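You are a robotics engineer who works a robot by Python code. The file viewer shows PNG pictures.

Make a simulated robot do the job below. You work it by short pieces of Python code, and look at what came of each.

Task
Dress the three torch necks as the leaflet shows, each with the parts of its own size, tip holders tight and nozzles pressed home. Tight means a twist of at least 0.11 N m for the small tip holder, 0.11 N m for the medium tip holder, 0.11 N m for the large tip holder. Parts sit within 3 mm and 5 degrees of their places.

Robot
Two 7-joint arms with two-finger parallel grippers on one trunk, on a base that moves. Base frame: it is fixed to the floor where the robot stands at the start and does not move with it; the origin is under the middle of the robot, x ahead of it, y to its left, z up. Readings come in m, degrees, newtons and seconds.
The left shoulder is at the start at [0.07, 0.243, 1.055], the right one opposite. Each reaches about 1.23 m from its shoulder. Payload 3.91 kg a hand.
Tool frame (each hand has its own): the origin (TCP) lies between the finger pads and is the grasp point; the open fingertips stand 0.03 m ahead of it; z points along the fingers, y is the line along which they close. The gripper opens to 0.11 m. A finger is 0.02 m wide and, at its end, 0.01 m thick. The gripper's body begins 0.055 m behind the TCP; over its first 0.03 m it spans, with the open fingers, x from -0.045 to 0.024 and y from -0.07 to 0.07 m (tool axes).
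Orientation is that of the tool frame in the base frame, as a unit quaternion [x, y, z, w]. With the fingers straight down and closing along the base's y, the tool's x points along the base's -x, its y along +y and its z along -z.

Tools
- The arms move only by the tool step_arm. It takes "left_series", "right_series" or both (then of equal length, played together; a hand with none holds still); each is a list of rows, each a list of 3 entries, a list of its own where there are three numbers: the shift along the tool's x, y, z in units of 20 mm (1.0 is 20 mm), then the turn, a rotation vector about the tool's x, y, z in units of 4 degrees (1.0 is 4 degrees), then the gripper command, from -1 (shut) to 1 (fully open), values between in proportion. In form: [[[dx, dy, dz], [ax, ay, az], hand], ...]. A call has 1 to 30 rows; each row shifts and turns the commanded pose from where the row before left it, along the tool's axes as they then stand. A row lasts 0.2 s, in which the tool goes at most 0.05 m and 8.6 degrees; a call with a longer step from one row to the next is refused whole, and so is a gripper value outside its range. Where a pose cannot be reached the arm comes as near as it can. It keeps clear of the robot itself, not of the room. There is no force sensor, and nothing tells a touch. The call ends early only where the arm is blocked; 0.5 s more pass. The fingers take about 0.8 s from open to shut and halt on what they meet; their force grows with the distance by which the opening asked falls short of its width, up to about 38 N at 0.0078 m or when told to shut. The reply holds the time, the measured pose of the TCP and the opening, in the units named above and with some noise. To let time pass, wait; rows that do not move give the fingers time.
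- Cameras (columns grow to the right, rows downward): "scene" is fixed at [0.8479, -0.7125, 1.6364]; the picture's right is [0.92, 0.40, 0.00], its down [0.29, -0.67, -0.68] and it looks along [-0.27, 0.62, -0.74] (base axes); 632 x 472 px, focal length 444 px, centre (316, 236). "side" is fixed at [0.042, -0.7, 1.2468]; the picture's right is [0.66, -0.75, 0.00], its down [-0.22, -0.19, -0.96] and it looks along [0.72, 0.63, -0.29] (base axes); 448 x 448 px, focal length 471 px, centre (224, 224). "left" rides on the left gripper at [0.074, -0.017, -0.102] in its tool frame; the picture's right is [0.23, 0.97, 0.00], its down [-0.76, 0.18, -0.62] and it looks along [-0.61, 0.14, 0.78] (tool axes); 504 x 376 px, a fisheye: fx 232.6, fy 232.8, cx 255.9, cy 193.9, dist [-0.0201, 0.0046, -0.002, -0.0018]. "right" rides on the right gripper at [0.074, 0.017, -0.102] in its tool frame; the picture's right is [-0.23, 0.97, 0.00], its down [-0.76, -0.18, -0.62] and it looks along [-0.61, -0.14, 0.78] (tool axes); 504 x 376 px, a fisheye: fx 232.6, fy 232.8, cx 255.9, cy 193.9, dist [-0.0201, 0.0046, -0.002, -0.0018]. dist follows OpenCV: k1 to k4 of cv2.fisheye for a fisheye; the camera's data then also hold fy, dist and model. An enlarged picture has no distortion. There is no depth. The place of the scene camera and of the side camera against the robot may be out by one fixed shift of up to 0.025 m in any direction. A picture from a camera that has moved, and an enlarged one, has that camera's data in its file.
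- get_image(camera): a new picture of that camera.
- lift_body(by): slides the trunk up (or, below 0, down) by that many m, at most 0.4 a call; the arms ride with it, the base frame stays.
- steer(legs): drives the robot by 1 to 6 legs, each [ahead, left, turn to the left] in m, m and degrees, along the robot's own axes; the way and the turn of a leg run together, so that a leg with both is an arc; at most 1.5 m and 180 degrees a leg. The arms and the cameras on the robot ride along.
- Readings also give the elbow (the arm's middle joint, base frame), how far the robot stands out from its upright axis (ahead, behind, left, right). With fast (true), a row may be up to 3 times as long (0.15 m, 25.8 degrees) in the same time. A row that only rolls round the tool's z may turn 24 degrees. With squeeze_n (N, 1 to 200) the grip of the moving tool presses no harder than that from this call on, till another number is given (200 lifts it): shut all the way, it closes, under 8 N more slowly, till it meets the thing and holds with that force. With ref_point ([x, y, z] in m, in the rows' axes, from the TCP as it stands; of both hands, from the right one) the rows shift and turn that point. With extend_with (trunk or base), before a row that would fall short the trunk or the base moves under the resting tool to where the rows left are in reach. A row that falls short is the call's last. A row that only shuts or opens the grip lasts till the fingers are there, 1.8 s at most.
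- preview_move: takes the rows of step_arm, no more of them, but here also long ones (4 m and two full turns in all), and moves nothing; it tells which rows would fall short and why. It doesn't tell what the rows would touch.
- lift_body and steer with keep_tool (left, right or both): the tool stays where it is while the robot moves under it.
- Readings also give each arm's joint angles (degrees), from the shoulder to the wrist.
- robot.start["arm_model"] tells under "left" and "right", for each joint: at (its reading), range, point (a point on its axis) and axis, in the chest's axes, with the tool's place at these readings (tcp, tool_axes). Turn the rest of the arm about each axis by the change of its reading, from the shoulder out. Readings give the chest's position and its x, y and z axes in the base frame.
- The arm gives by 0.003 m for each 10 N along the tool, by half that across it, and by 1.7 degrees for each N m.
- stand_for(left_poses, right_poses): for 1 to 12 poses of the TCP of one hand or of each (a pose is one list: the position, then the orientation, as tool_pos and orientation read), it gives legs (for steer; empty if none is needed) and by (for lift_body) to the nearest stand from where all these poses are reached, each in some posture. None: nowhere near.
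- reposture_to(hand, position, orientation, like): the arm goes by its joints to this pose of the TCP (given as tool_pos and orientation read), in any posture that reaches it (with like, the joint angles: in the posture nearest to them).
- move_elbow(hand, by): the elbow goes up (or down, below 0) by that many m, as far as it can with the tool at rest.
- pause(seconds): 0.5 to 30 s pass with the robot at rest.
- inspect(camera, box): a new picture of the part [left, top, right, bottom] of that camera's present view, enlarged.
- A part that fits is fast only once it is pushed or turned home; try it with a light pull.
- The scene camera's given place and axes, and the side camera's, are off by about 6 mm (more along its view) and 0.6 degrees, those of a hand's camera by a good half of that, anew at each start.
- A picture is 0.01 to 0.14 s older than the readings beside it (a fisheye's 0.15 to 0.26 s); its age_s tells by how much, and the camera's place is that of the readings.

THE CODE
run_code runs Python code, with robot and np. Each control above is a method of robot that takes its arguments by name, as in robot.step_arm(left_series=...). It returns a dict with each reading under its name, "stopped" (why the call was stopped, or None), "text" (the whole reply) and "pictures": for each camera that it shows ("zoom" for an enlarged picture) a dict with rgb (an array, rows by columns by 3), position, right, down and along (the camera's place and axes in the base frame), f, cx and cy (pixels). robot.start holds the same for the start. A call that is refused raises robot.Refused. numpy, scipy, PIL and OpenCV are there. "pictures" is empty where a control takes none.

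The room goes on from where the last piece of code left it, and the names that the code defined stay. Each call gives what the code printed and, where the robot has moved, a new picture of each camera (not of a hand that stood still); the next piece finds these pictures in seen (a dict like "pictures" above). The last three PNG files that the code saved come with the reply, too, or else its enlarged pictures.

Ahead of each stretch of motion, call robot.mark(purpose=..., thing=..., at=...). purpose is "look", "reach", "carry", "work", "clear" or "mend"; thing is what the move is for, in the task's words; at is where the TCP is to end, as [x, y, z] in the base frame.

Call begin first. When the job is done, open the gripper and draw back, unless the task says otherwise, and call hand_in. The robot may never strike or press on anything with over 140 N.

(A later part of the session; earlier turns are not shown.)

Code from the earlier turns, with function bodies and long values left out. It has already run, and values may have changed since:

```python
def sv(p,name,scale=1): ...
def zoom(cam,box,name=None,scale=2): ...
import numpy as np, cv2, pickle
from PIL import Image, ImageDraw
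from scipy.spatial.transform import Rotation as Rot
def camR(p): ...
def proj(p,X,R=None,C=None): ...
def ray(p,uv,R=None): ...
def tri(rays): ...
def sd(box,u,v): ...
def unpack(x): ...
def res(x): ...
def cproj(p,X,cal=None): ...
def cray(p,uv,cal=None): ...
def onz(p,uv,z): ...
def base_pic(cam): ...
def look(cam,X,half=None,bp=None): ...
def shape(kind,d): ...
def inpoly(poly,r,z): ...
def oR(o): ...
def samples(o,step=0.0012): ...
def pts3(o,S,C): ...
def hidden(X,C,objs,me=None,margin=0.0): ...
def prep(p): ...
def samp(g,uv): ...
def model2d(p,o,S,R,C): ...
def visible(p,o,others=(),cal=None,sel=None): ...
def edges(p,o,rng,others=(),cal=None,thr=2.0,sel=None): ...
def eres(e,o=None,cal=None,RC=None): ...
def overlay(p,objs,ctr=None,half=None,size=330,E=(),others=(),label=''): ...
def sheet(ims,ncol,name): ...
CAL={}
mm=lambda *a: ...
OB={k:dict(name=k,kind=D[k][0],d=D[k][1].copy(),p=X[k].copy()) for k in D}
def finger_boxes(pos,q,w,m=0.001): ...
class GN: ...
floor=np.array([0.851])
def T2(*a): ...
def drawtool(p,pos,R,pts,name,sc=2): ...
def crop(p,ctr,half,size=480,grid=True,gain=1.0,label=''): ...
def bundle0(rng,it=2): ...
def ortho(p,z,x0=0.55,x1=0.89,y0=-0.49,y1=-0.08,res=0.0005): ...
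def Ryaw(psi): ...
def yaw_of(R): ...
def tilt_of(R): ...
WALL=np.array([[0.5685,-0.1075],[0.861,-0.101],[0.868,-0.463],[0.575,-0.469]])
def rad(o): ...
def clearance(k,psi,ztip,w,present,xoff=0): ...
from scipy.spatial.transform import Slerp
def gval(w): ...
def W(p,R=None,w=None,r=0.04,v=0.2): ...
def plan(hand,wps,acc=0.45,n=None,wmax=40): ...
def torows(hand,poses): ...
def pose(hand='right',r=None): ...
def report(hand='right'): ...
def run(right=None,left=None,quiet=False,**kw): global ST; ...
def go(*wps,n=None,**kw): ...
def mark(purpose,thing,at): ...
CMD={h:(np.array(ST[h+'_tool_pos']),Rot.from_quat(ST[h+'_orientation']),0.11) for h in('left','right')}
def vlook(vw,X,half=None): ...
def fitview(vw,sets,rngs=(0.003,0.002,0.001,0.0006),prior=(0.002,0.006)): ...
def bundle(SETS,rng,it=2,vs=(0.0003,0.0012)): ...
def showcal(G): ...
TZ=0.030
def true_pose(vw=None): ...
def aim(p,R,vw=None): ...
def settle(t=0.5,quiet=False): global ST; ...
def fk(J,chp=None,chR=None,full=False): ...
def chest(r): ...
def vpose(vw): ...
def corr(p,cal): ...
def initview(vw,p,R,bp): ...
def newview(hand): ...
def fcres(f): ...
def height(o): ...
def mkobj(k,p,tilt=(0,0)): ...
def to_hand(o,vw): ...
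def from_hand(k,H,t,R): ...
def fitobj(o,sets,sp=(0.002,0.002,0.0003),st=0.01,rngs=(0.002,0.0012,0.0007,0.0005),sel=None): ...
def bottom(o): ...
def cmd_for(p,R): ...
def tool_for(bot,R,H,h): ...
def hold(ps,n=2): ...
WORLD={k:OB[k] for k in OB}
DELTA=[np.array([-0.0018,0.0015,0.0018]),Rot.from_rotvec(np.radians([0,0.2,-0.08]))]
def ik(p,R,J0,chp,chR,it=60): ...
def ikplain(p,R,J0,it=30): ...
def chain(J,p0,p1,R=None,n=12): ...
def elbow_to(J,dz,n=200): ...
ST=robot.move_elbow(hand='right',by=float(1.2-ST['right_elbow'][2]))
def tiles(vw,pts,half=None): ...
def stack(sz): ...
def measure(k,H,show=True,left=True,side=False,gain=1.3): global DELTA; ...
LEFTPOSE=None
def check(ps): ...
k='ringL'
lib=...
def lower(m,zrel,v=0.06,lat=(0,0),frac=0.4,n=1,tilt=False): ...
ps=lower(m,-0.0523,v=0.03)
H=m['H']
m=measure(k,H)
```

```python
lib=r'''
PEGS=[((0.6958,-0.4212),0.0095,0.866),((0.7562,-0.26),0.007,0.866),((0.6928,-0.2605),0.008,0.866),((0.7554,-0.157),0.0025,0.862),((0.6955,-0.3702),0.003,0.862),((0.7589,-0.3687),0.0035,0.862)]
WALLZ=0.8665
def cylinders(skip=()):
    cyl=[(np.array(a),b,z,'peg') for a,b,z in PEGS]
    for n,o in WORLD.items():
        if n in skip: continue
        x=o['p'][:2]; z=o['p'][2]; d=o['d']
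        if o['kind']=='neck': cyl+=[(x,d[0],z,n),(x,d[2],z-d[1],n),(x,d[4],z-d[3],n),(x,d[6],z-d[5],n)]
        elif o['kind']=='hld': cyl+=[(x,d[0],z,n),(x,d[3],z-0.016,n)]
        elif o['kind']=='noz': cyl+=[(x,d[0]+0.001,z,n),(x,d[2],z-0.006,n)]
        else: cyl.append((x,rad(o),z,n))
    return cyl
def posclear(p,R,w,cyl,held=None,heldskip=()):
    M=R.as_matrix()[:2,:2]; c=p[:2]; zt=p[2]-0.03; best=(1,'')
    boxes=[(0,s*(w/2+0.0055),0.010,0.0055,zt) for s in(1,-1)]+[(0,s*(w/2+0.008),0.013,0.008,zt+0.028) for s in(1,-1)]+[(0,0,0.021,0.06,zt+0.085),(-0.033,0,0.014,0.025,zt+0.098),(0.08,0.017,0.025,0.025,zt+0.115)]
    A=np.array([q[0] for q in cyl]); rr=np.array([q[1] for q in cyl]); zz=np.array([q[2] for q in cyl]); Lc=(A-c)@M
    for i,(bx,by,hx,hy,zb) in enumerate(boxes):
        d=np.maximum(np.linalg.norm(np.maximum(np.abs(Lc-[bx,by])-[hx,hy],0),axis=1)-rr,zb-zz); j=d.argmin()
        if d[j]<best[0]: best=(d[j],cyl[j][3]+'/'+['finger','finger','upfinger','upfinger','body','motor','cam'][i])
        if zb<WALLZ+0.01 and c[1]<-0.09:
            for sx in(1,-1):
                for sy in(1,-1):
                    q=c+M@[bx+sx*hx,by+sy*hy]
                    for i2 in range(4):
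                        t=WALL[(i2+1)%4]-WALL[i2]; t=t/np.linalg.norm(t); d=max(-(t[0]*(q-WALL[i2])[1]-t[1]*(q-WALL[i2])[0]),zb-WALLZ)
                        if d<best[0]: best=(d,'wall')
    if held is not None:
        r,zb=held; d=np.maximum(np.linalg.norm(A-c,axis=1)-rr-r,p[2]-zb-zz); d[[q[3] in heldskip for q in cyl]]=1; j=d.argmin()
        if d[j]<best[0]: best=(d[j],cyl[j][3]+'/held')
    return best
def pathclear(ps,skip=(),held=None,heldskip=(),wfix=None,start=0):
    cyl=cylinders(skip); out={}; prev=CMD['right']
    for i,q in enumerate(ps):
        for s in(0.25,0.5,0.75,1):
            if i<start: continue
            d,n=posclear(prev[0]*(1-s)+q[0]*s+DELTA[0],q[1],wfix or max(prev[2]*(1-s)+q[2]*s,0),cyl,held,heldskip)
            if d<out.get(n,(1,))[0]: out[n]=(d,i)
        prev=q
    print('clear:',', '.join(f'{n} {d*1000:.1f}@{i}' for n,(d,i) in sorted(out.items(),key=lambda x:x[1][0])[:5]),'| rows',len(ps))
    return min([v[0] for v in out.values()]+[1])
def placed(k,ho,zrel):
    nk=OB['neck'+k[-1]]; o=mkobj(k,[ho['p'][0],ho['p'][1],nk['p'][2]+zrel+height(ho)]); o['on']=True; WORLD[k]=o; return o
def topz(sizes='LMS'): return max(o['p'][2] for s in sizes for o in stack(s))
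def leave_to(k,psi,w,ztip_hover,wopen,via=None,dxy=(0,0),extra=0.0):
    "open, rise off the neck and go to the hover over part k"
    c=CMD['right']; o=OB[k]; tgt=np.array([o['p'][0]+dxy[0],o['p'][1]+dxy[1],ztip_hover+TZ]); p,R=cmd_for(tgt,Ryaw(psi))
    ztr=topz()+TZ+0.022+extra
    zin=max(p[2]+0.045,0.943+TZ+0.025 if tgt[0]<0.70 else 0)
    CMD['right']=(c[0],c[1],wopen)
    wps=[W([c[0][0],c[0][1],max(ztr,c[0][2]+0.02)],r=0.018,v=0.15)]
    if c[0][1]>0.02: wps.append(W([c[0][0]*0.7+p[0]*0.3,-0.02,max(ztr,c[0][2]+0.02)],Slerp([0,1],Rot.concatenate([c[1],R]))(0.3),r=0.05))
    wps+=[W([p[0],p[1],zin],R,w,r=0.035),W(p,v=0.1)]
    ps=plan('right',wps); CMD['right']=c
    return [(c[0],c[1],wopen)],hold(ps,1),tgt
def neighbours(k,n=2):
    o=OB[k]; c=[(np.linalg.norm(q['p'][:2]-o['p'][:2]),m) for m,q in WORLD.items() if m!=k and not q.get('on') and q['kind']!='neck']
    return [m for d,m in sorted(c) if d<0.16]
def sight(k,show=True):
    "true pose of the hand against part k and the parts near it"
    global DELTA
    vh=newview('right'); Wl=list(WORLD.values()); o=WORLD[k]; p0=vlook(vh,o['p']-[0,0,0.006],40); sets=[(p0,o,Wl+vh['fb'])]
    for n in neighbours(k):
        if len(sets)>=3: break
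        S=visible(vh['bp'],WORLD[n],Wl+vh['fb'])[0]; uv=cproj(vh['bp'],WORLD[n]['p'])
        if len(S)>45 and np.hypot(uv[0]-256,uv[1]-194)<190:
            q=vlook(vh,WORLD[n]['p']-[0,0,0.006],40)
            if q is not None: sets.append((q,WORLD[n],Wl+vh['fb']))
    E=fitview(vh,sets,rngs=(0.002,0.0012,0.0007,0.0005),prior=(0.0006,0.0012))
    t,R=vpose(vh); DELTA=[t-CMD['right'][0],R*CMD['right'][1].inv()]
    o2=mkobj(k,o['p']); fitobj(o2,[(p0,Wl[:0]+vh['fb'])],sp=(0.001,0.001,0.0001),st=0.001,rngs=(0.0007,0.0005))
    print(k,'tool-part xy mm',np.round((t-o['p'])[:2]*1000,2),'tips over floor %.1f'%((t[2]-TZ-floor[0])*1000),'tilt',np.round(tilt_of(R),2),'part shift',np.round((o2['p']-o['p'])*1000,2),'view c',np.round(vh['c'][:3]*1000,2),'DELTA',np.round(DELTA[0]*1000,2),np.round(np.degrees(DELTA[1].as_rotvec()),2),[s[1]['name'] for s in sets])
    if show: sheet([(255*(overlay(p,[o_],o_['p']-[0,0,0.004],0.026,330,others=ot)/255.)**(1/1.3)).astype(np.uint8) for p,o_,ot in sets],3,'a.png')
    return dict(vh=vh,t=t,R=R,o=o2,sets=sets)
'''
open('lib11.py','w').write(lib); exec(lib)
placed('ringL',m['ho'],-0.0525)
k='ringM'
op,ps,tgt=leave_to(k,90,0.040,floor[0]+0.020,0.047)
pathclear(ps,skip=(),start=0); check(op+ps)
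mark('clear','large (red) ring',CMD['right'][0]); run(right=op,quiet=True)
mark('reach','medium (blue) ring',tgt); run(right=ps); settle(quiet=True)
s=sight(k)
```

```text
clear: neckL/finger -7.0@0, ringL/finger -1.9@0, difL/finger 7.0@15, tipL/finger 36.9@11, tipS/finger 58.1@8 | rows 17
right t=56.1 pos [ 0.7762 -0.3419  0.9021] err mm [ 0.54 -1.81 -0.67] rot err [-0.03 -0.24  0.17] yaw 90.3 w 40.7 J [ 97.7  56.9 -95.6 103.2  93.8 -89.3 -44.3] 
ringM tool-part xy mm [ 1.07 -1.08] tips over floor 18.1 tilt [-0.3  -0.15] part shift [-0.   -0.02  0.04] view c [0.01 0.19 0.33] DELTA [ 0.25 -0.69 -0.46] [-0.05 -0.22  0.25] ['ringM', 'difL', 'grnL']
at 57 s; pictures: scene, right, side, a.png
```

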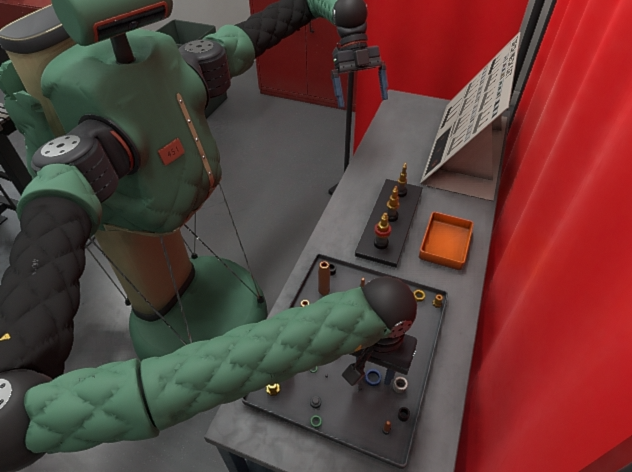

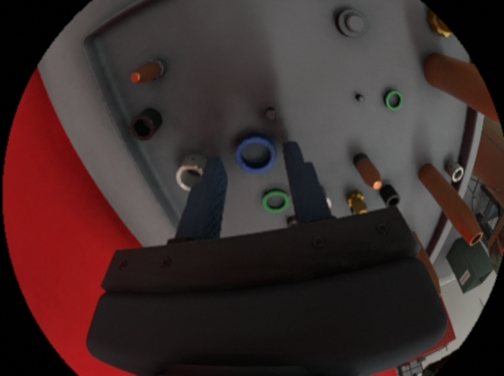

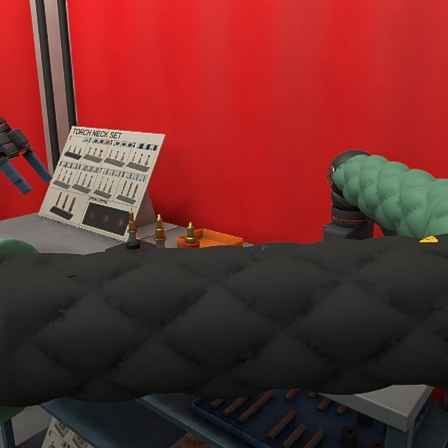

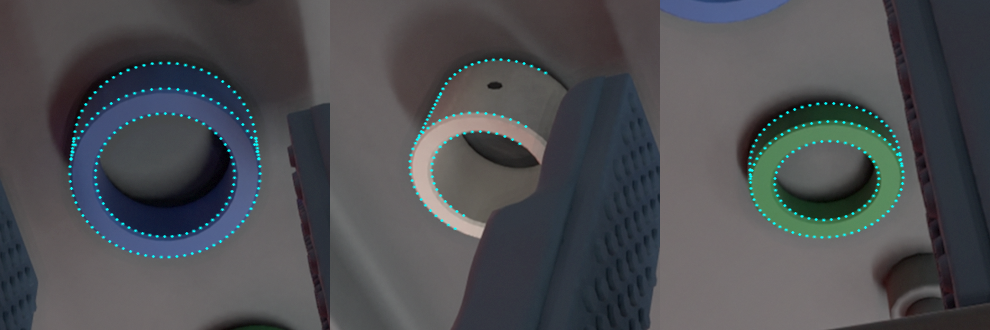

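```python
lib=r'''
def grasp(k,s,tiph,force=15,dxy=(0,0),thing='',v=0.05,w=None):
    global DT
    DT=[DELTA[0].copy(),DELTA[1]]
    c=CMD['right']; tgt=np.r_[s['o']['p'][:2]+np.array(dxy),floor[0]+tiph+TZ]; d=tgt-s['t']
    ps=plan('right',[W(c[0]+d*[1,1,0.4],w=w,r=0.006,v=v),W(c[0]+d,v=v)]); pathclear(ps,skip=(k,))
    ps=hold(ps,1)+[(ps[-1][0],ps[-1][1],0.0)]*2
    mark('reach',thing,tgt); run(right=ps,squeeze_n=force)
def inhand(k,show=False):
    vh=newview('right'); o=WORLD.pop(k); Wl=list(WORLD.values()); sets=[]
    for n in neighbours(k):
        if len(sets)>=2: break
        S=visible(vh['bp'],WORLD[n],Wl+vh['fb'])[0]; uv=cproj(vh['bp'],WORLD[n]['p'])
        if len(S)>45 and np.hypot(uv[0]-256,uv[1]-194)<190:
            q=vlook(vh,WORLD[n]['p']-[0,0,0.006],40)
            if q is not None: sets.append((q,WORLD[n],Wl+vh['fb']))
    if sets: fitview(vh,sets,rngs=(0.002,0.0012,0.0007,0.0005),prior=(0.0006,0.0012))
    t,R=vpose(vh); l=R.inv().apply(o['p']-t); l[1]=0; ho=mkobj(k,t+R.apply(l)); ho['p'][2]=o['p'][2]
    fb=finger_boxes(t,R.as_quat(),vh['w']+0.0015,0.0008); h=height(ho)
    P=tiles(vh,[ho['p']-[0,0,min(h,0.03)*0.5]]+([bottom(ho)] if h>0.05 else []),40 if h<0.05 else 50)
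    E,G=fitobj(ho,[(p,fb) for p in P],sp=(0.001,0.001,0.0003),st=0.005)
    H=to_hand(ho,vh)
    print(k,'in hand',np.round(H[0]*1000,2),'axis',np.round(np.degrees(H[1][:2]),2),'bottom beyond tips %.1f'%((H[0][2]+h-TZ)*1000),'shift',np.round((ho['p']-o['p'])*1000,2),'w %.1f'%(vh['w']*1000),'d %.1f'%(2000*rad(ho)))
    im=overlay(P[0],[ho],ho['p']-[0,0,min(h,0.03)*0.5],0.024,420,others=fb); Image.fromarray((255*(im/255.)**(1/1.3)).astype(np.uint8)).save('b.png')
    return H
def carry(k,H,psi,zrel,thing='',lift=None,vdown=0.08,extra=0.0):
    global DELTA
    nk=OB['neck'+k[-1]]; ho=mkobj(k,OB[k]['p']); h=height(ho); R=Ryaw(psi); c=CMD['right']; below=H[0][2]+h
    tg=tool_for(np.r_[nk['p'][:2],nk['p'][2]+zrel],R,H,h); DELTA=[DN[0].copy(),DN[1]]; p,Rc=cmd_for(tg,R)
    ztr=max(topz('LMS'[:'LMS'.index(k[-1])+1])+below+0.03+extra,p[2]+0.025)
    z1=lift or max(c[0][2]+0.06,0.943+below+0.02 if c[0][0]<0.70 else 0)
    wps=[W([c[0][0],c[0][1],z1],r=0.03,v=0.15)]
    yv=min(p[1]-0.05,-0.07); f=(yv-c[0][1])/(p[1]-c[0][1])
    wps+=[W([c[0][0]+(p[0]-c[0][0])*f,yv,max(ztr,z1*(1-f)+ztr*f)],Slerp([0,1],Rot.concatenate([c[1],Rc]))(f),r=0.05),W([p[0],p[1],ztr],Rc,r=0.018),W(p,v=vdown)]
    ps=hold(plan('right',wps),1)
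    cl=pathclear(ps,held=(rad(ho) if ho['kind']!='hld' else ho['d'][3],below),heldskip=[o['name'] for o in stack(k[-1])],wfix=ST['right_gripper_width']+0.001,start=1); check(ps)
    return ps,tg
'''
open('lib12.py','w').write(lib); exec(lib)
DN=[np.array([-0.0002,0.0009,0.0012]),Rot.from_rotvec(np.radians([-0.16,0.18,-0.2]))]
grasp(k,s,0.003,thing='medium (blue) ring')
H=inhand(k)
ps,tg=carry(k,H,90,-0.027)
print(np.round([q[0]-ps[-1][0] for q in ps[-10:]],3))
```

```text
clear: difL/finger 6.1@0 | rows 3
right t=58.7 pos [ 0.7744 -0.3386  0.8884] err mm [-0.19  0.42  0.76] rot err [-0.03  0.09 -0.16] yaw 90.0 w 27.1 J [ 96.7  56.8 -95.7 103.3  93.2 -88.7 -43.7] 
ringM in hand [ 1.03  0.02 25.49] axis [ 0.08 -0.01] bottom beyond tips 4.6 shift [ 0.36 -0.08  0.14] w 27.1 d 29.4
clear: neckM/finger 7.8@16, difL/finger 13.4@1, difL/held 24.3@2, neckL/held 28.4@10, neckL/finger 31.9@10 | rows 20
[[ 0.024 -0.111  0.058]
 [ 0.016 -0.073  0.058]
 [ 0.008 -0.039  0.058]
 [ 0.003 -0.015  0.058]
 [ 0.    -0.002  0.05 ]
 [ 0.     0.     0.035]
 [ 0.     0.     0.019]
 [ 0.     0.     0.005]
 [ 0.     0.     0.   ]
 [ 0.     0.     0.   ]]
at 59 s; pictures: scene, right, side, b.png
```

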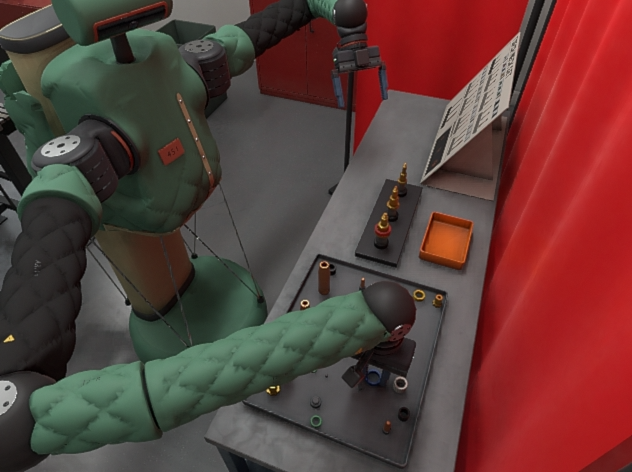

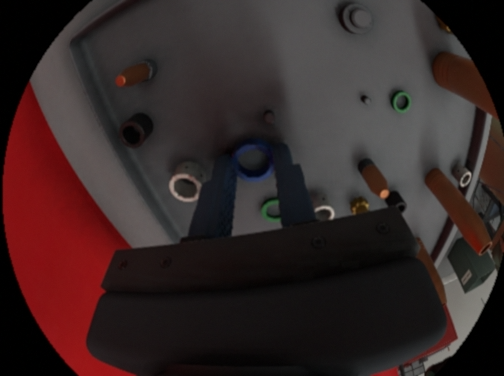

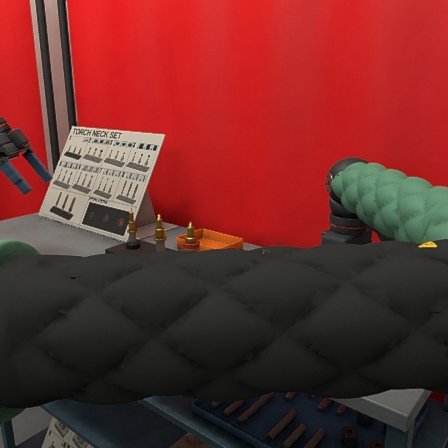

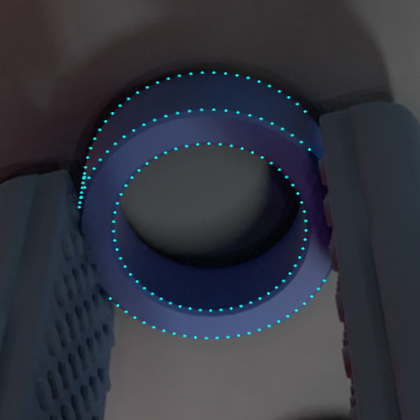

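```python
mark('carry','medium (blue) ring',tg); run(right=ps); settle(quiet=True)
m=measure(k,H)
```

```text
right t=62.9 pos [0.6895 0.0721 0.9701] err mm [ 2.03  1.99 -0.63] rot err [ 0.16  0.02 -0.2 ] yaw 90.0 w 26.9 J [103.   23.2 -93.  105.1 101.6 -88.4  -8.5] 
ringM bottom-neck top mm [  1.41   1.08 -27.72] tilt deg [-0.22 -0.09] moved vs pred [-0.05 -0.06  0.22] sd [0.03 0.04 0.05]
  lateral residuals mm:  right(n=114) -0.02 right(n=95) +0.01 left(n=83) -0.02 scene(n=106) -0.03 | view c [-0.59 -0.35  1.19] [0.02 0.   0.05] DELTA [1.18 1.89 0.26] [ 0.17  0.07 -0.16]
at 63 s; pictures: scene, right, side, a.png
```

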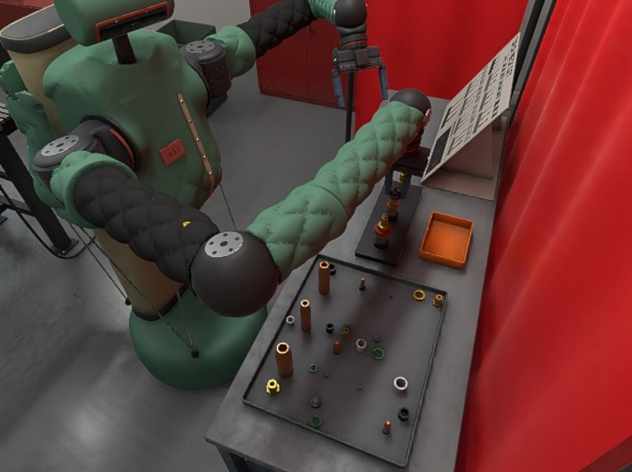

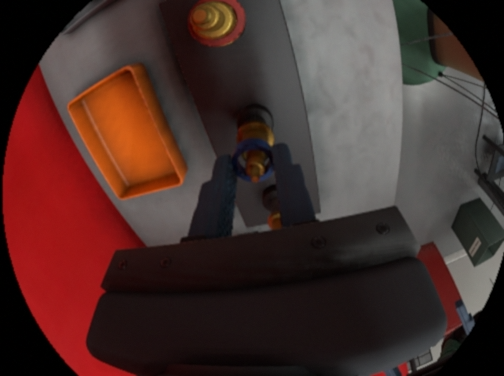

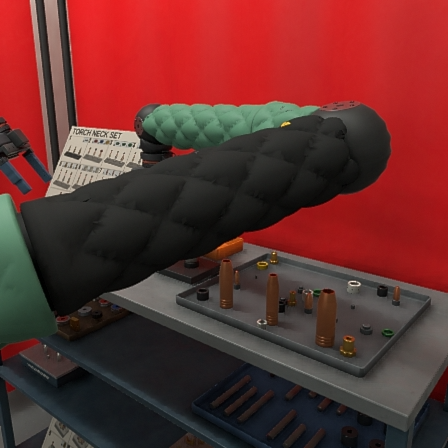

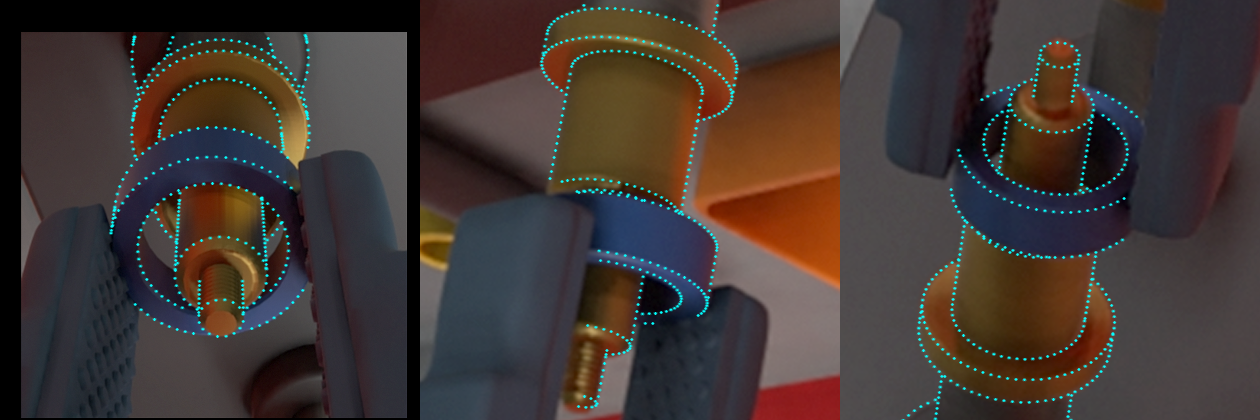

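```python
HIST=[]
def trim(m,zrel,g=0.5,v=0.02,n=2,frac=0.3):
    "like lower, but expects the part g of the arm's passing error to vanish by itself"
    e=(m['t']-CMD['right'][0]-DN[0])*g; m2=dict(m); m2['off']=m['off']-e
    return lower(m2,zrel,v=v,n=n,frac=frac)
H=m['H']; ps=trim(m,-0.0300); print((ps[-1][0]-CMD['right'][0])*1000,len(ps))
mark('carry','medium (blue) ring',ps[-1][0]); run(right=ps); settle(quiet=True)
m=measure(k,H,left=False)
```

```text
[-0.7209 -0.5872 -2.7463] 4
right t=64.3 pos [0.6875 0.0693 0.967 ] err mm [ 0.75 -0.23 -0.98] rot err [ 0.16  0.02 -0.2 ] yaw 90.0 w 26.9 J [102.8  23.4 -93.  105.4 101.4 -88.3  -8.4] 
ringM bottom-neck top mm [  0.28  -1.04 -30.73] tilt deg [-0.1  -0.33] moved vs pred [-0.02 -0.13  0.23] sd [0.04 0.08 0.11]
  lateral residuals mm:  right(n=107) -0.02 right(n=103) +0.02 scene(n=108) -0.01 | view c [0.23 0.27 0.59] [ 0.06 -0.    0.01] DELTA [ 0.81  0.41 -0.23] [ 0.26  0.07 -0.14]
at 65 s; pictures: scene, right, side, a.png
```

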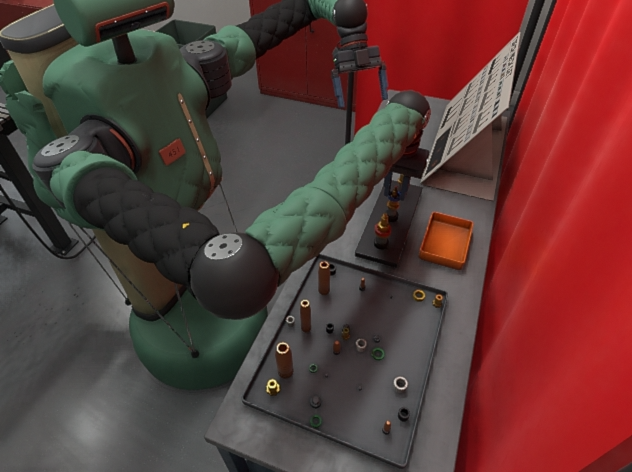

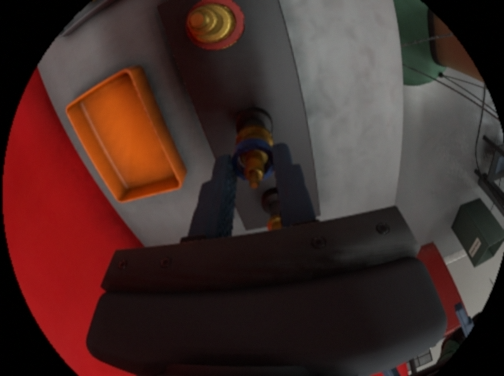

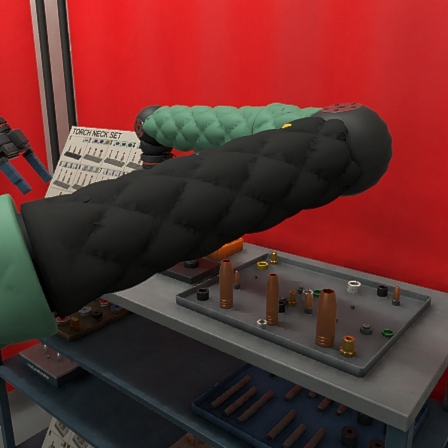

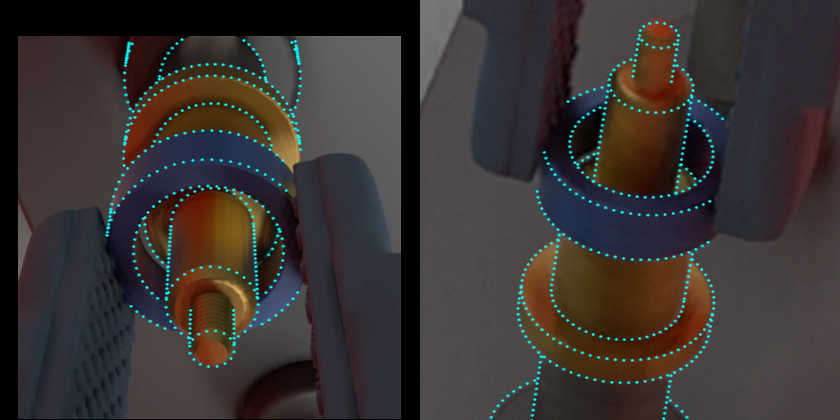

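```python
H=m['H']; c=CMD['right']; d=np.array([-0.0001,0.0007,0]); p1=c[0]+d; p2=p1+[0,0,-0.0523-m['off'][2]-0.0005]
CMD['right']=(p1,c[1],0.0); ps=[(p1,c[1],0.0)]+hold(plan('right',[W(p2,v=0.025)]),3); CMD['right']=c
mark('carry','medium (blue) ring',p2); run(right=ps)
m=measure(k,H)
```

```text
right t=66.7 pos [0.6869 0.0723 0.9471] err mm [0.25 2.07 1.19] rot err [ 0.16  0.02 -0.2 ] yaw 90.0 w 26.9 J [101.4  23.3 -93.7 105.7  99.8 -87.5  -8.1] 
ringM bottom-neck top mm [  0.5    0.26 -51.99] tilt deg [-0.07  0.15] moved vs pred [ 0.04  0.17 -0.42] sd [0.04 0.05 0.06]
  lateral residuals mm:  right(n=70) -0.00 right(n=68) +0.00 left(n=74) -0.03 scene(n=76) -0.06 | view c [ 0.27 -0.84  0.08] [0.05 0.01 0.03] DELTA [1.09 0.95 0.99] [ 0.18  0.06 -0.16]
at 67 s; pictures: scene, right, side, a.png
```

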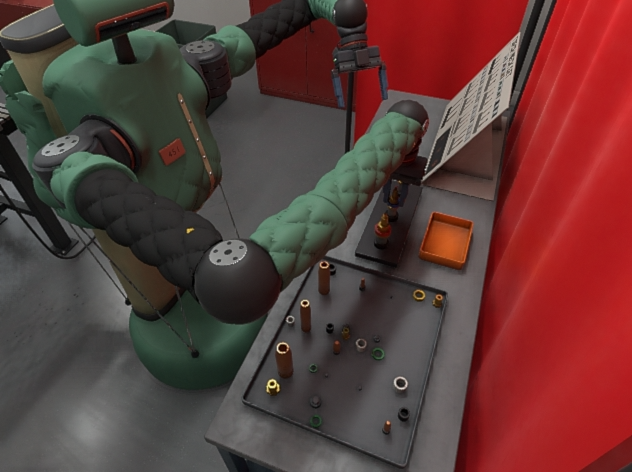

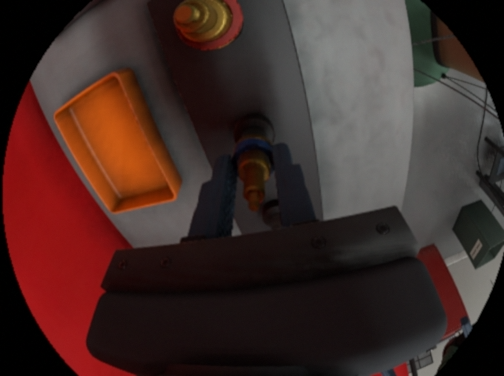

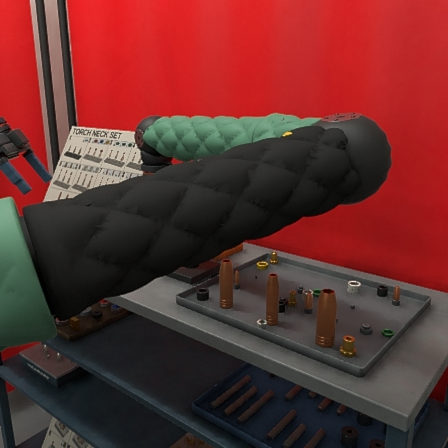

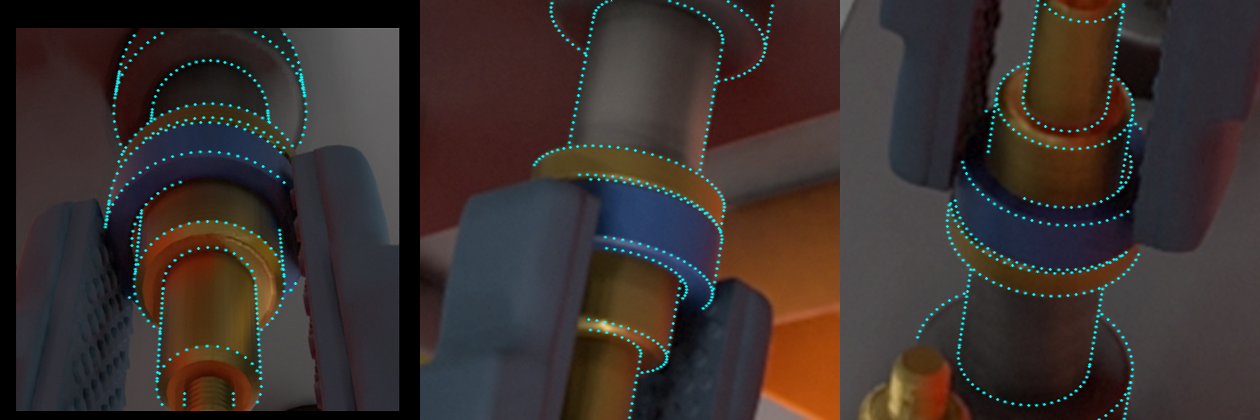

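```python
src=open('lib11.py').read().replace("cyl=cylinders(skip); out={}; prev=CMD['right']","cyl=cylinders(skip); out={}; prev=CMD['right']; prev=(prev[0],prev[1],prev[2] or ps[0][2])").replace("return [(c[0],c[1],wopen)],hold(ps,1),tgt","return [(c[0],c[1],wopen)],hold(ps,3),tgt").replace("c=CMD['right']; o=OB[k]; tgt=","global DELTA\n    DELTA=[DT[0].copy(),DT[1]]; c=CMD['right']; o=OB[k]; tgt=")
open('lib11.py','w').write(src); exec(src)
src=open('lib12.py').read().replace("ps=hold(plan('right',wps),1)","ps=hold(plan('right',wps),3)").replace("    global DT\n    DT=[DELTA[0].copy(),DELTA[1]]\n","").replace("d=tgt-s['t']","d=tgt-s['t']+0.7*(s['t']-c[0]-DT[0])")
open('lib12.py','w').write(src); exec(src)
DT=[np.array([0.0,0.0003,0.0008]),Rot.identity()]; DN=[np.array([0.0008,0.0009,0.0009]),Rot.identity()]
placed('ringM',m['ho'],-0.0525)
k='ringS'
op,ps,tgt=leave_to(k,90,0.0315,floor[0]+0.033,0.040)
pathclear(ps); check(op+ps)
mark('clear','medium (blue) ring',CMD['right'][0]); run(right=op,quiet=True)
mark('reach','small (yellow) ring',tgt); run(right=ps)
s=sight(k)
```

```text
clear: ringM/finger 4.2@0, hldM/finger 7.5@12, neckM/finger 9.2@1, neckL/finger 13.9@5, ringL/finger 40.7@7 | rows 16
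right t=71.0 pos [ 0.8074 -0.1298  0.9162] err mm [-0.25 -1.56 -0.18] rot err [0.   0.16 0.16] yaw 90.2 w 31.8 J [ 98.6  37.6 -95.4  97.7  96.4 -88.7 -30.3] 
ringS tool-part xy mm [ 0.96 -0.59] tips over floor 31.6 tilt [0.15 0.04] part shift [-0.03 -0.03  0.03] view c [0.97 0.68 0.01] DELTA [ 0.96 -0.29 -0.65] [-0.04  0.15  0.15] ['ringS', 'hldM', 'tipS']
at 71 s; pictures: scene, right, side, a.png
```

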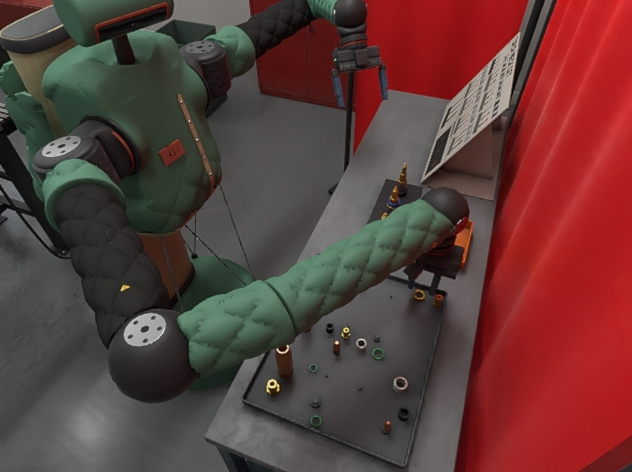

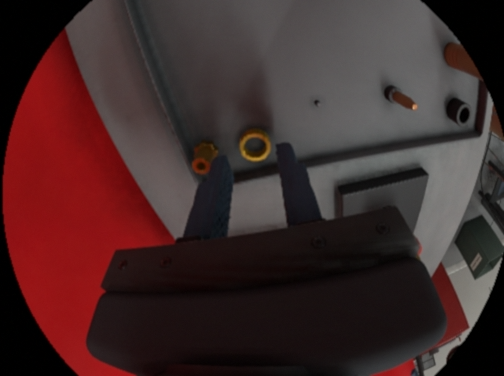

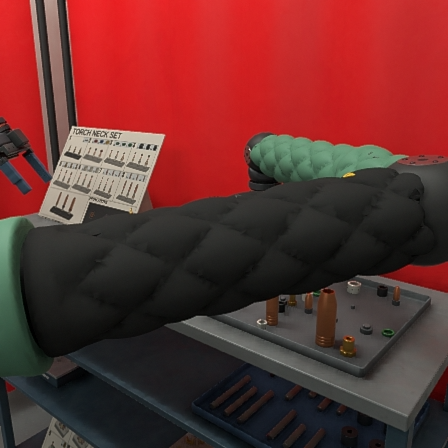

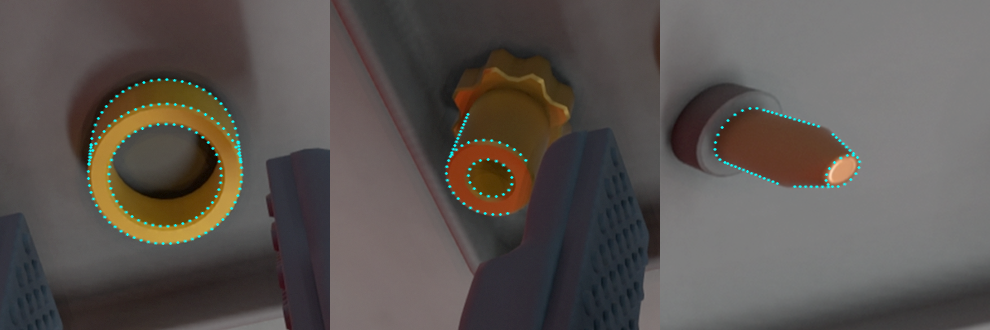

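```python
TRAJ=[]   # (poses, readings before, readings after)
_run=run
def run(right=None,left=None,**kw):
    J0=list(ST['right_joint angles']); c0=CMD['right']; r=_run(right=right,left=left,**kw)
    if right: TRAJ.append(dict(c0=c0,ps=right,J0=J0,J1=list(ST['right_joint angles']),t=ST['clock'],ch=chest(ST),rd=pose()))
    return r
grasp(k,s,0.003,thing='small (yellow) ring',dxy=(-0.0004,0))
H=inhand(k)
ps,tg=carry(k,H,90,-0.0255)
```

```text
clear: hldM/finger 3.0@2 | rows 4
right t=73.3 pos [ 0.8084 -0.1273  0.8861] err mm [ 1.46  0.8  -0.72] rot err [-0.24  0.08  0.16] yaw 90.2 w 23.0 J [ 97.2  37.5 -96.7  98.   95.  -86.8 -30.1] 
ringS in hand [-0.32  0.16 23.12] axis [0.28 0.11] bottom beyond tips 2.2 shift [0.66 0.91 0.07] w 23.0 d 23.7
clear: neckS/finger 6.8@14, hldM/finger 8.9@1, hldM/held 23.6@2, neckM/held 30.9@8, neckM/finger 33.2@8 | rows 20
at 73 s; pictures: scene, right, side, b.png
```

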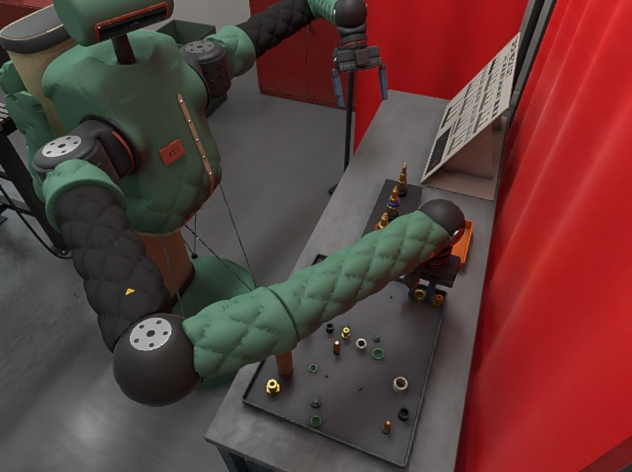

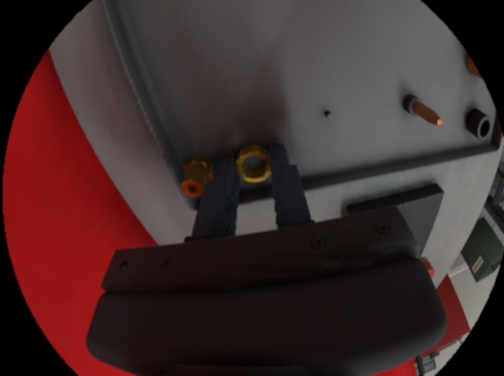

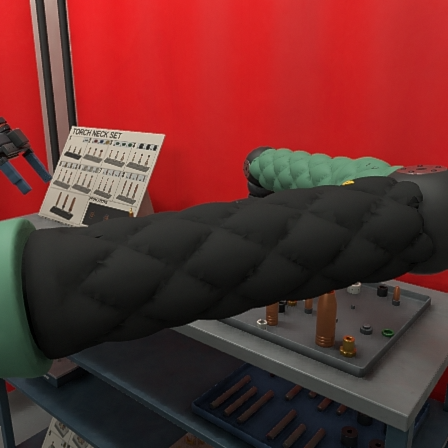

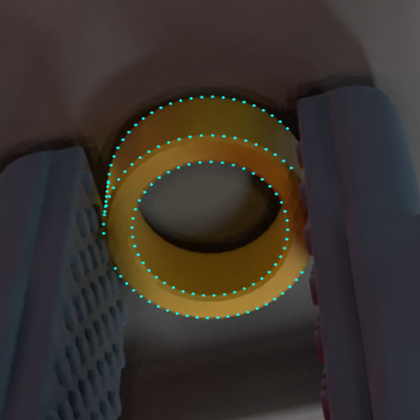

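```python
mark('carry','small (yellow) ring',tg); run(right=ps)
m=measure(k,H)
```

```text
right t=77.4 pos [0.6856 0.1639 0.9721] err mm [2.39 0.23 1.92] rot err [-0.24  0.08  0.16] yaw 90.2 w 23.0 J [103.1  13.5 -92.8  98.5 102.2 -88.3  -5.6] 
ringS bottom-neck top mm [  0.96  -0.25 -25.41] tilt deg [-0.09  0.19] moved vs pred [ 0.11  0.29 -0.45] sd [0.04 0.04 0.05]
  lateral residuals mm:  right(n=103) +0.01 right(n=94) -0.01 left(n=66) +0.03 scene(n=97) -0.06 | view c [-0.81  0.11  0.44] [ 0.05 -0.03 -0.06] DELTA [1.69 0.51 1.44] [-0.18  0.11  0.08]
at 77 s; pictures: scene, right, side, a.png
```

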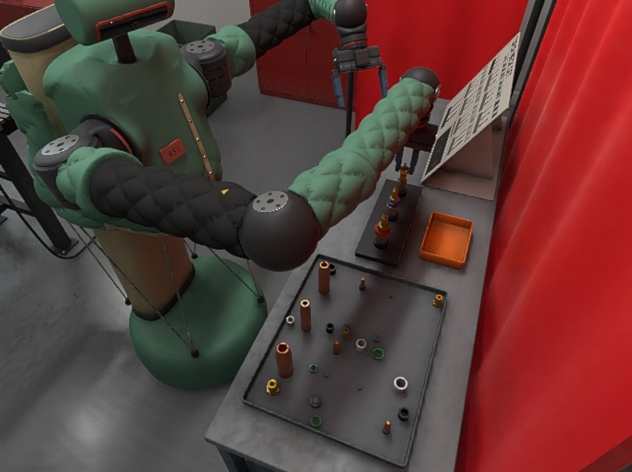

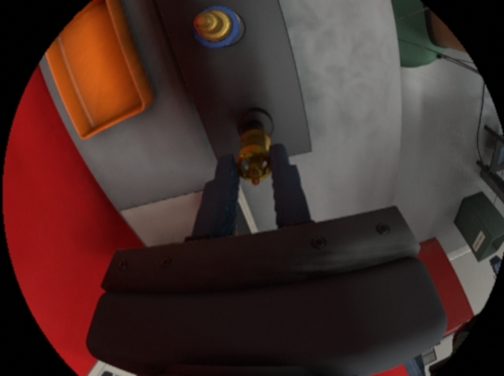

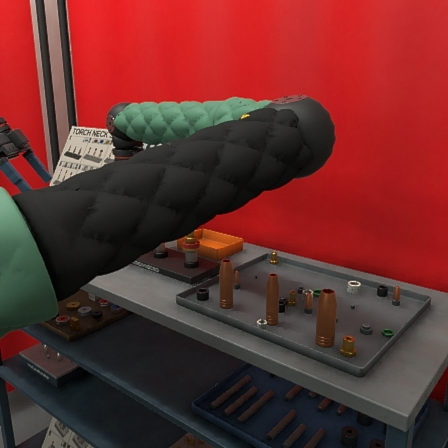

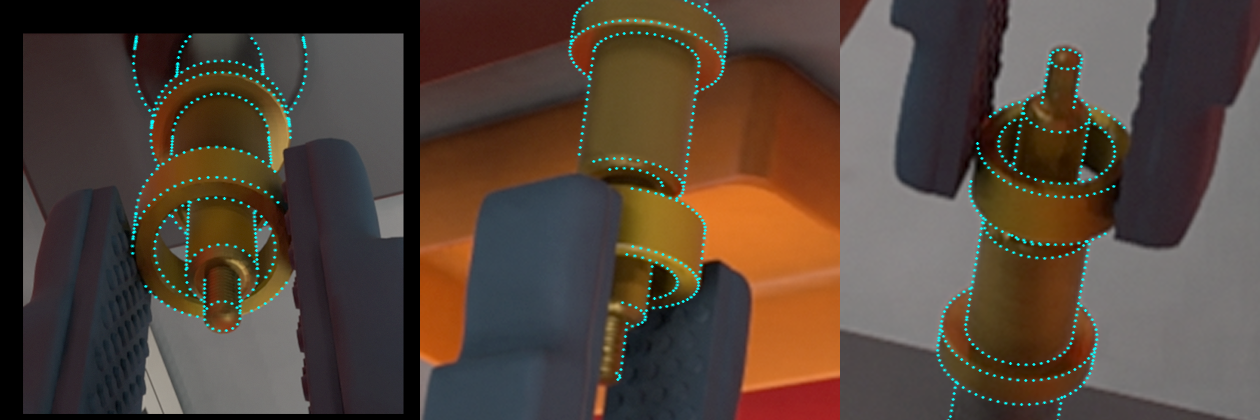

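```python
def slide(m,zrel,g=0.75,d1=0.003,v=0.025,n=2,v1=0.012):
    c=CMD['right']; d=np.array([-m['off'][0]*g,-m['off'][1]*g,zrel-m['off'][2]])
    return hold(plan('right',[W(c[0]+[d[0],d[1],-d1],r=0.001,v=v1),W(c[0]+d,v=v)]),n)
H=m['H']; ps=slide(m,-0.0524); mark('carry','small (yellow) ring',ps[-1][0]); run(right=ps)
m=measure(k,H)
```

```text
right t=79.3 pos [0.6839 0.1639 0.9446] err mm [1.41 0.04 1.42] rot err [-0.16  0.    0.  ] yaw 90.0 w 23.0 J [101.4  13.6 -93.7  99.3 100.3 -87.1  -4.9] 
ringS bottom-neck top mm [ -0.63  -0.25 -51.91] tilt deg [-0.47  0.37] moved vs pred [-0.01  0.06 -0.08] sd [0.05 0.04 0.06]
  lateral residuals mm:  right(n=75) -0.00 right(n=74) +0.00 left(n=51) +0.04 scene(n=68) +0.04 | view c [-0.47 -0.13  0.95] [-0.02 -0.01  0.01] DELTA [0.71 0.28 2.02] [-0.15 -0.05  0.01]
at 79 s; pictures: scene, right, side, a.png
```

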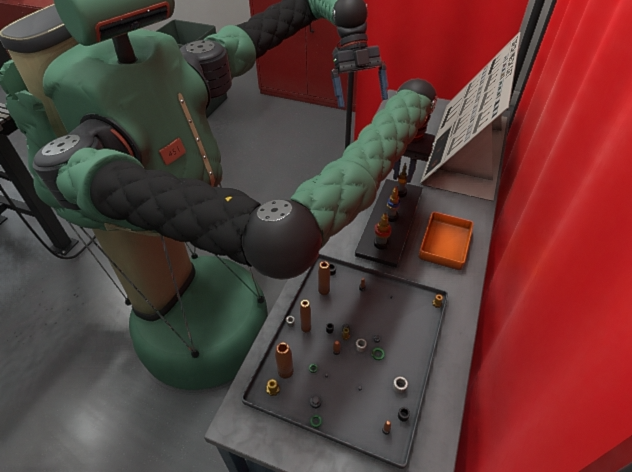

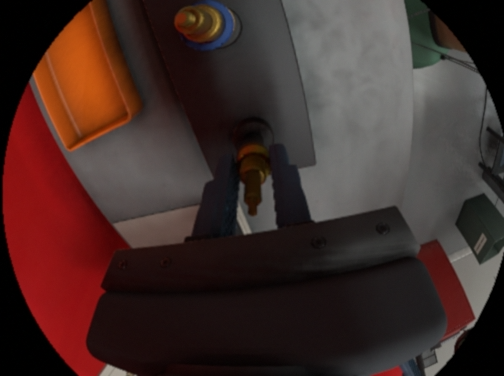

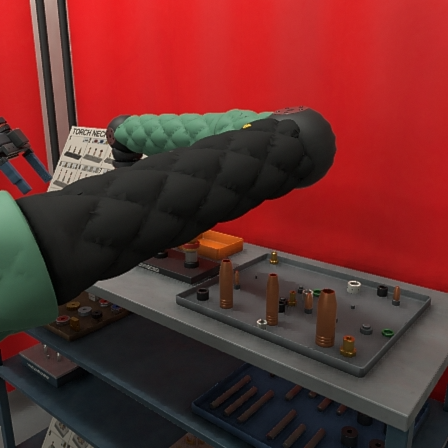

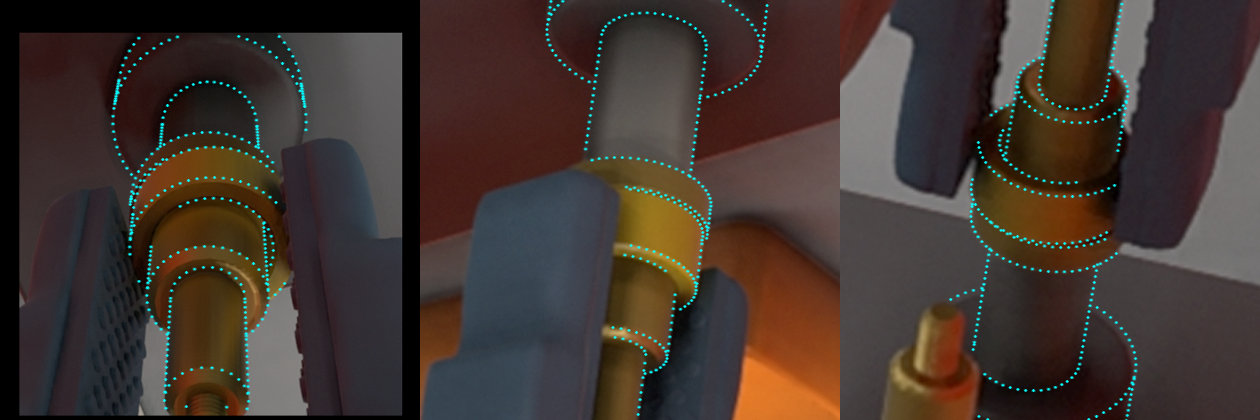

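```python
placed('ringS',m['ho'],-0.0521); 
for n in('ringL','ringM'): WORLD[n]['p'][2]+=0.0004
k='grnL'
present=[n for n in WORLD if not WORLD[n].get('on')]
def yawscan(k,tiph,w,ys,dxy=(0,0)):
    cyl=cylinders((k,)); print(k,[(y,round(posclear(np.r_[OB[k]['p'][:2]+np.array(dxy),floor[0]+tiph+TZ],Ryaw(y),w,cyl)[0]*1000,1)) for y in ys])
yawscan(k,0.0005,0.032,range(120,165,5))
DT=[np.array([0.0005,0.0,0.0]),Rot.identity()]
op,ps,tgt=leave_to(k,143,0.032,floor[0]+0.022,0.034)
pathclear(ps); check(op+ps)
mark('clear','small (yellow) ring',CMD['right'][0]); run(right=op,quiet=True)
mark('reach','large green ring',tgt); run(right=ps)
s=sight(k)
```

```text
grnL [(120, np.float64(-0.1)), (125, np.float64(2.1)), (130, np.float64(4.4)), (135, np.float64(6.5)), (140, np.float64(8.5)), (145, np.float64(10.2)), (150, np.float64(8.5)), (155, np.float64(6.7)), (160, np.float64(4.8))]
clear: neckS/finger 4.2@0, ringS/finger 5.0@0, difM/finger 9.6@19, neckL/finger 16.0@8, neckM/finger 22.0@6 | rows 23
right t=84.8 pos [ 0.7684 -0.2887  0.9076] err mm [0.35 1.   1.42] rot err [-0.07 -0.22  0.17] yaw 143.2 w 32.1 J [ 95.8  53.6 -92.4 105.   93.3 -90.9 -91.8] 
grnL tool-part xy mm [-0.14  1.98] tips over floor 23.6 tilt [-0.21  0.11] part shift [ 0.07 -0.09 -0.01] view c [-0.04  0.32  0.79] DELTA [0.36 1.98 1.6 ] [-0.11 -0.21  0.19] ['grnL', 'difL', 'tipL']
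at 85 s; pictures: scene, right, side, a.png
```

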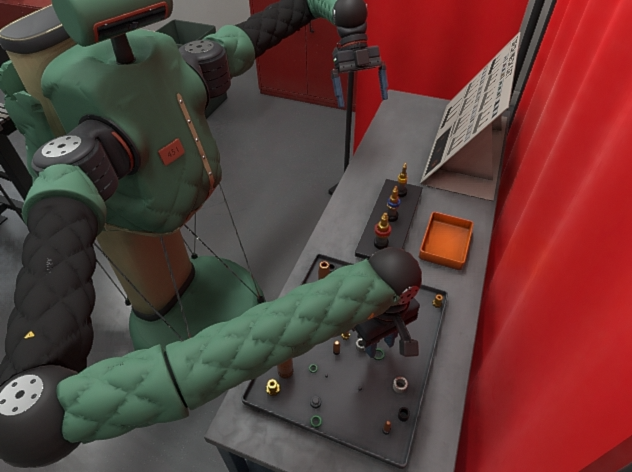

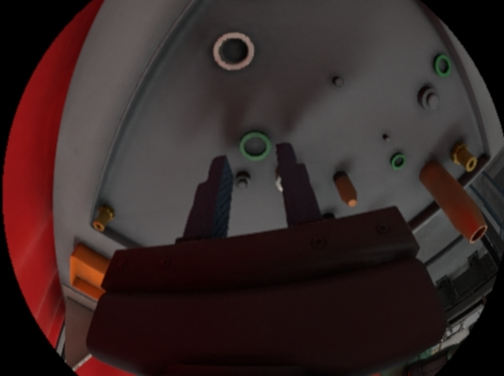

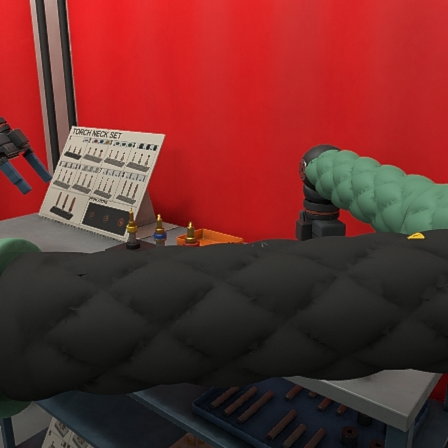

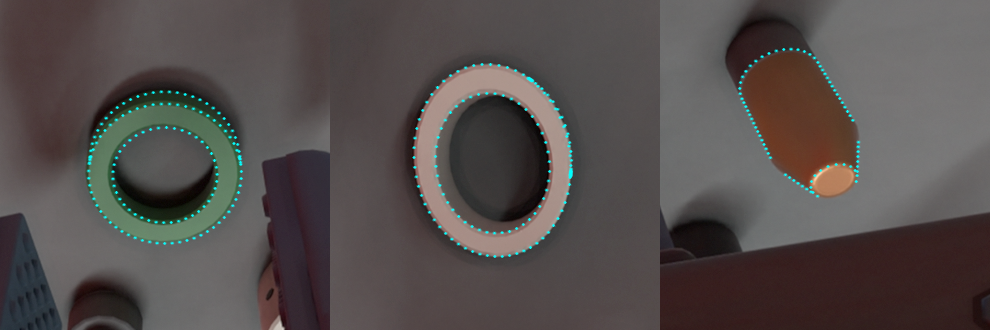

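```python
DT=[np.array([0.0004,0.0005,0.0006]),Rot.identity()]
grasp(k,s,0.0006,force=12,thing='large green ring',v=0.04)
H=inhand(k)
ps,tg=carry(k,H,113,-0.0045,vdown=0.05)
```

```text
clear: difM/finger 8.4@0 | rows 4
right t=87.3 pos [ 0.7677 -0.2902  0.8835] err mm [-0.54  0.54 -0.38] rot err [0.04 0.11 0.17] yaw 143.2 w 23.5 J [ 94.   53.8 -92.7 105.   92.3 -89.6 -92. ] 
grnL in hand [-0.32  0.03 25.7 ] axis [-0.16  0.03] bottom beyond tips 0.2 shift [-0.45 -0.67 -0.08] w 23.5 d 23.6
clear: neckL/finger 5.4@14, difM/finger 10.0@1, difM/held 19.0@1, hldS/finger 39.7@3, hldS/held 49.5@3 | rows 18
at 87 s; pictures: scene, right, side, b.png
```

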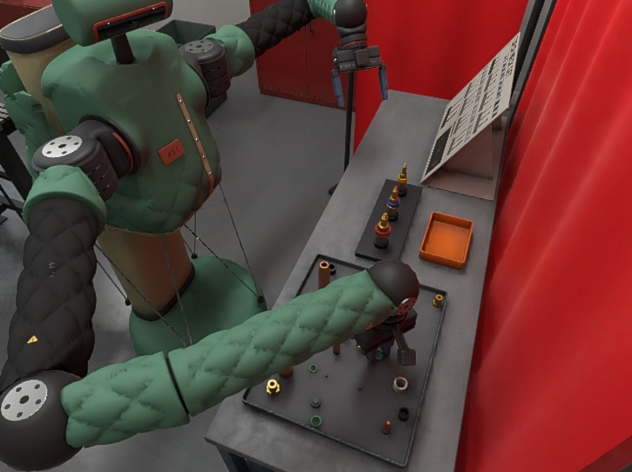

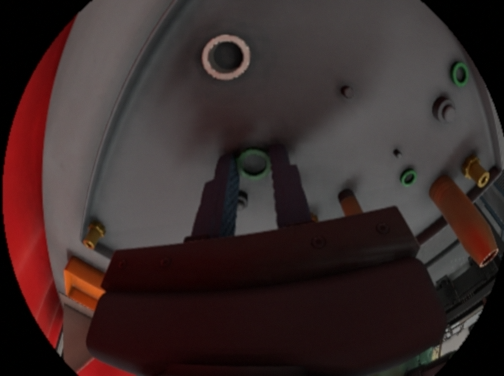

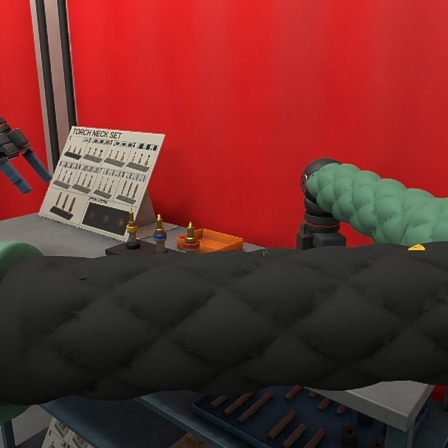

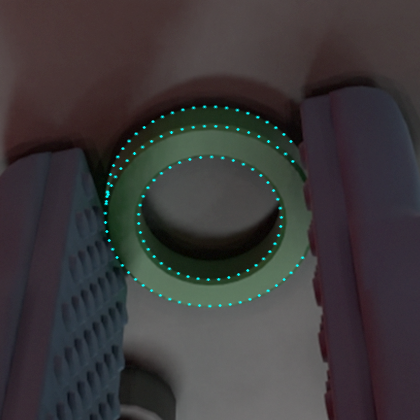

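```python
mark('carry','large green ring',tg); run(right=ps)
m=measure(k,H)
```

```text
right t=91.0 pos [ 0.6904 -0.0256  0.9893] err mm [0.38 0.42 0.21] rot err [-0.13 -0.19  0.  ] yaw 113.0 w 23.5 J [102.6  32.9 -90.6 109.7 101.4 -92.1 -36. ] 
grnL bottom-neck top mm [-0.33 -0.25 -4.71] tilt deg [-0.02  0.23] moved vs pred [-0.07 -0.3   0.46] sd [0.04 0.04 0.04]
  lateral residuals mm:  right(n=120) -0.03 right(n=84) -0.05 left(n=114) -0.06 scene(n=114) +0.09 | view c [ 0.58  0.74 -0.03] [-0.02 -0.03 -0.01] DELTA [0.48 1.02 0.24] [-0.15 -0.17 -0.  ]
at 91 s; pictures: scene, right, side, a.png
```

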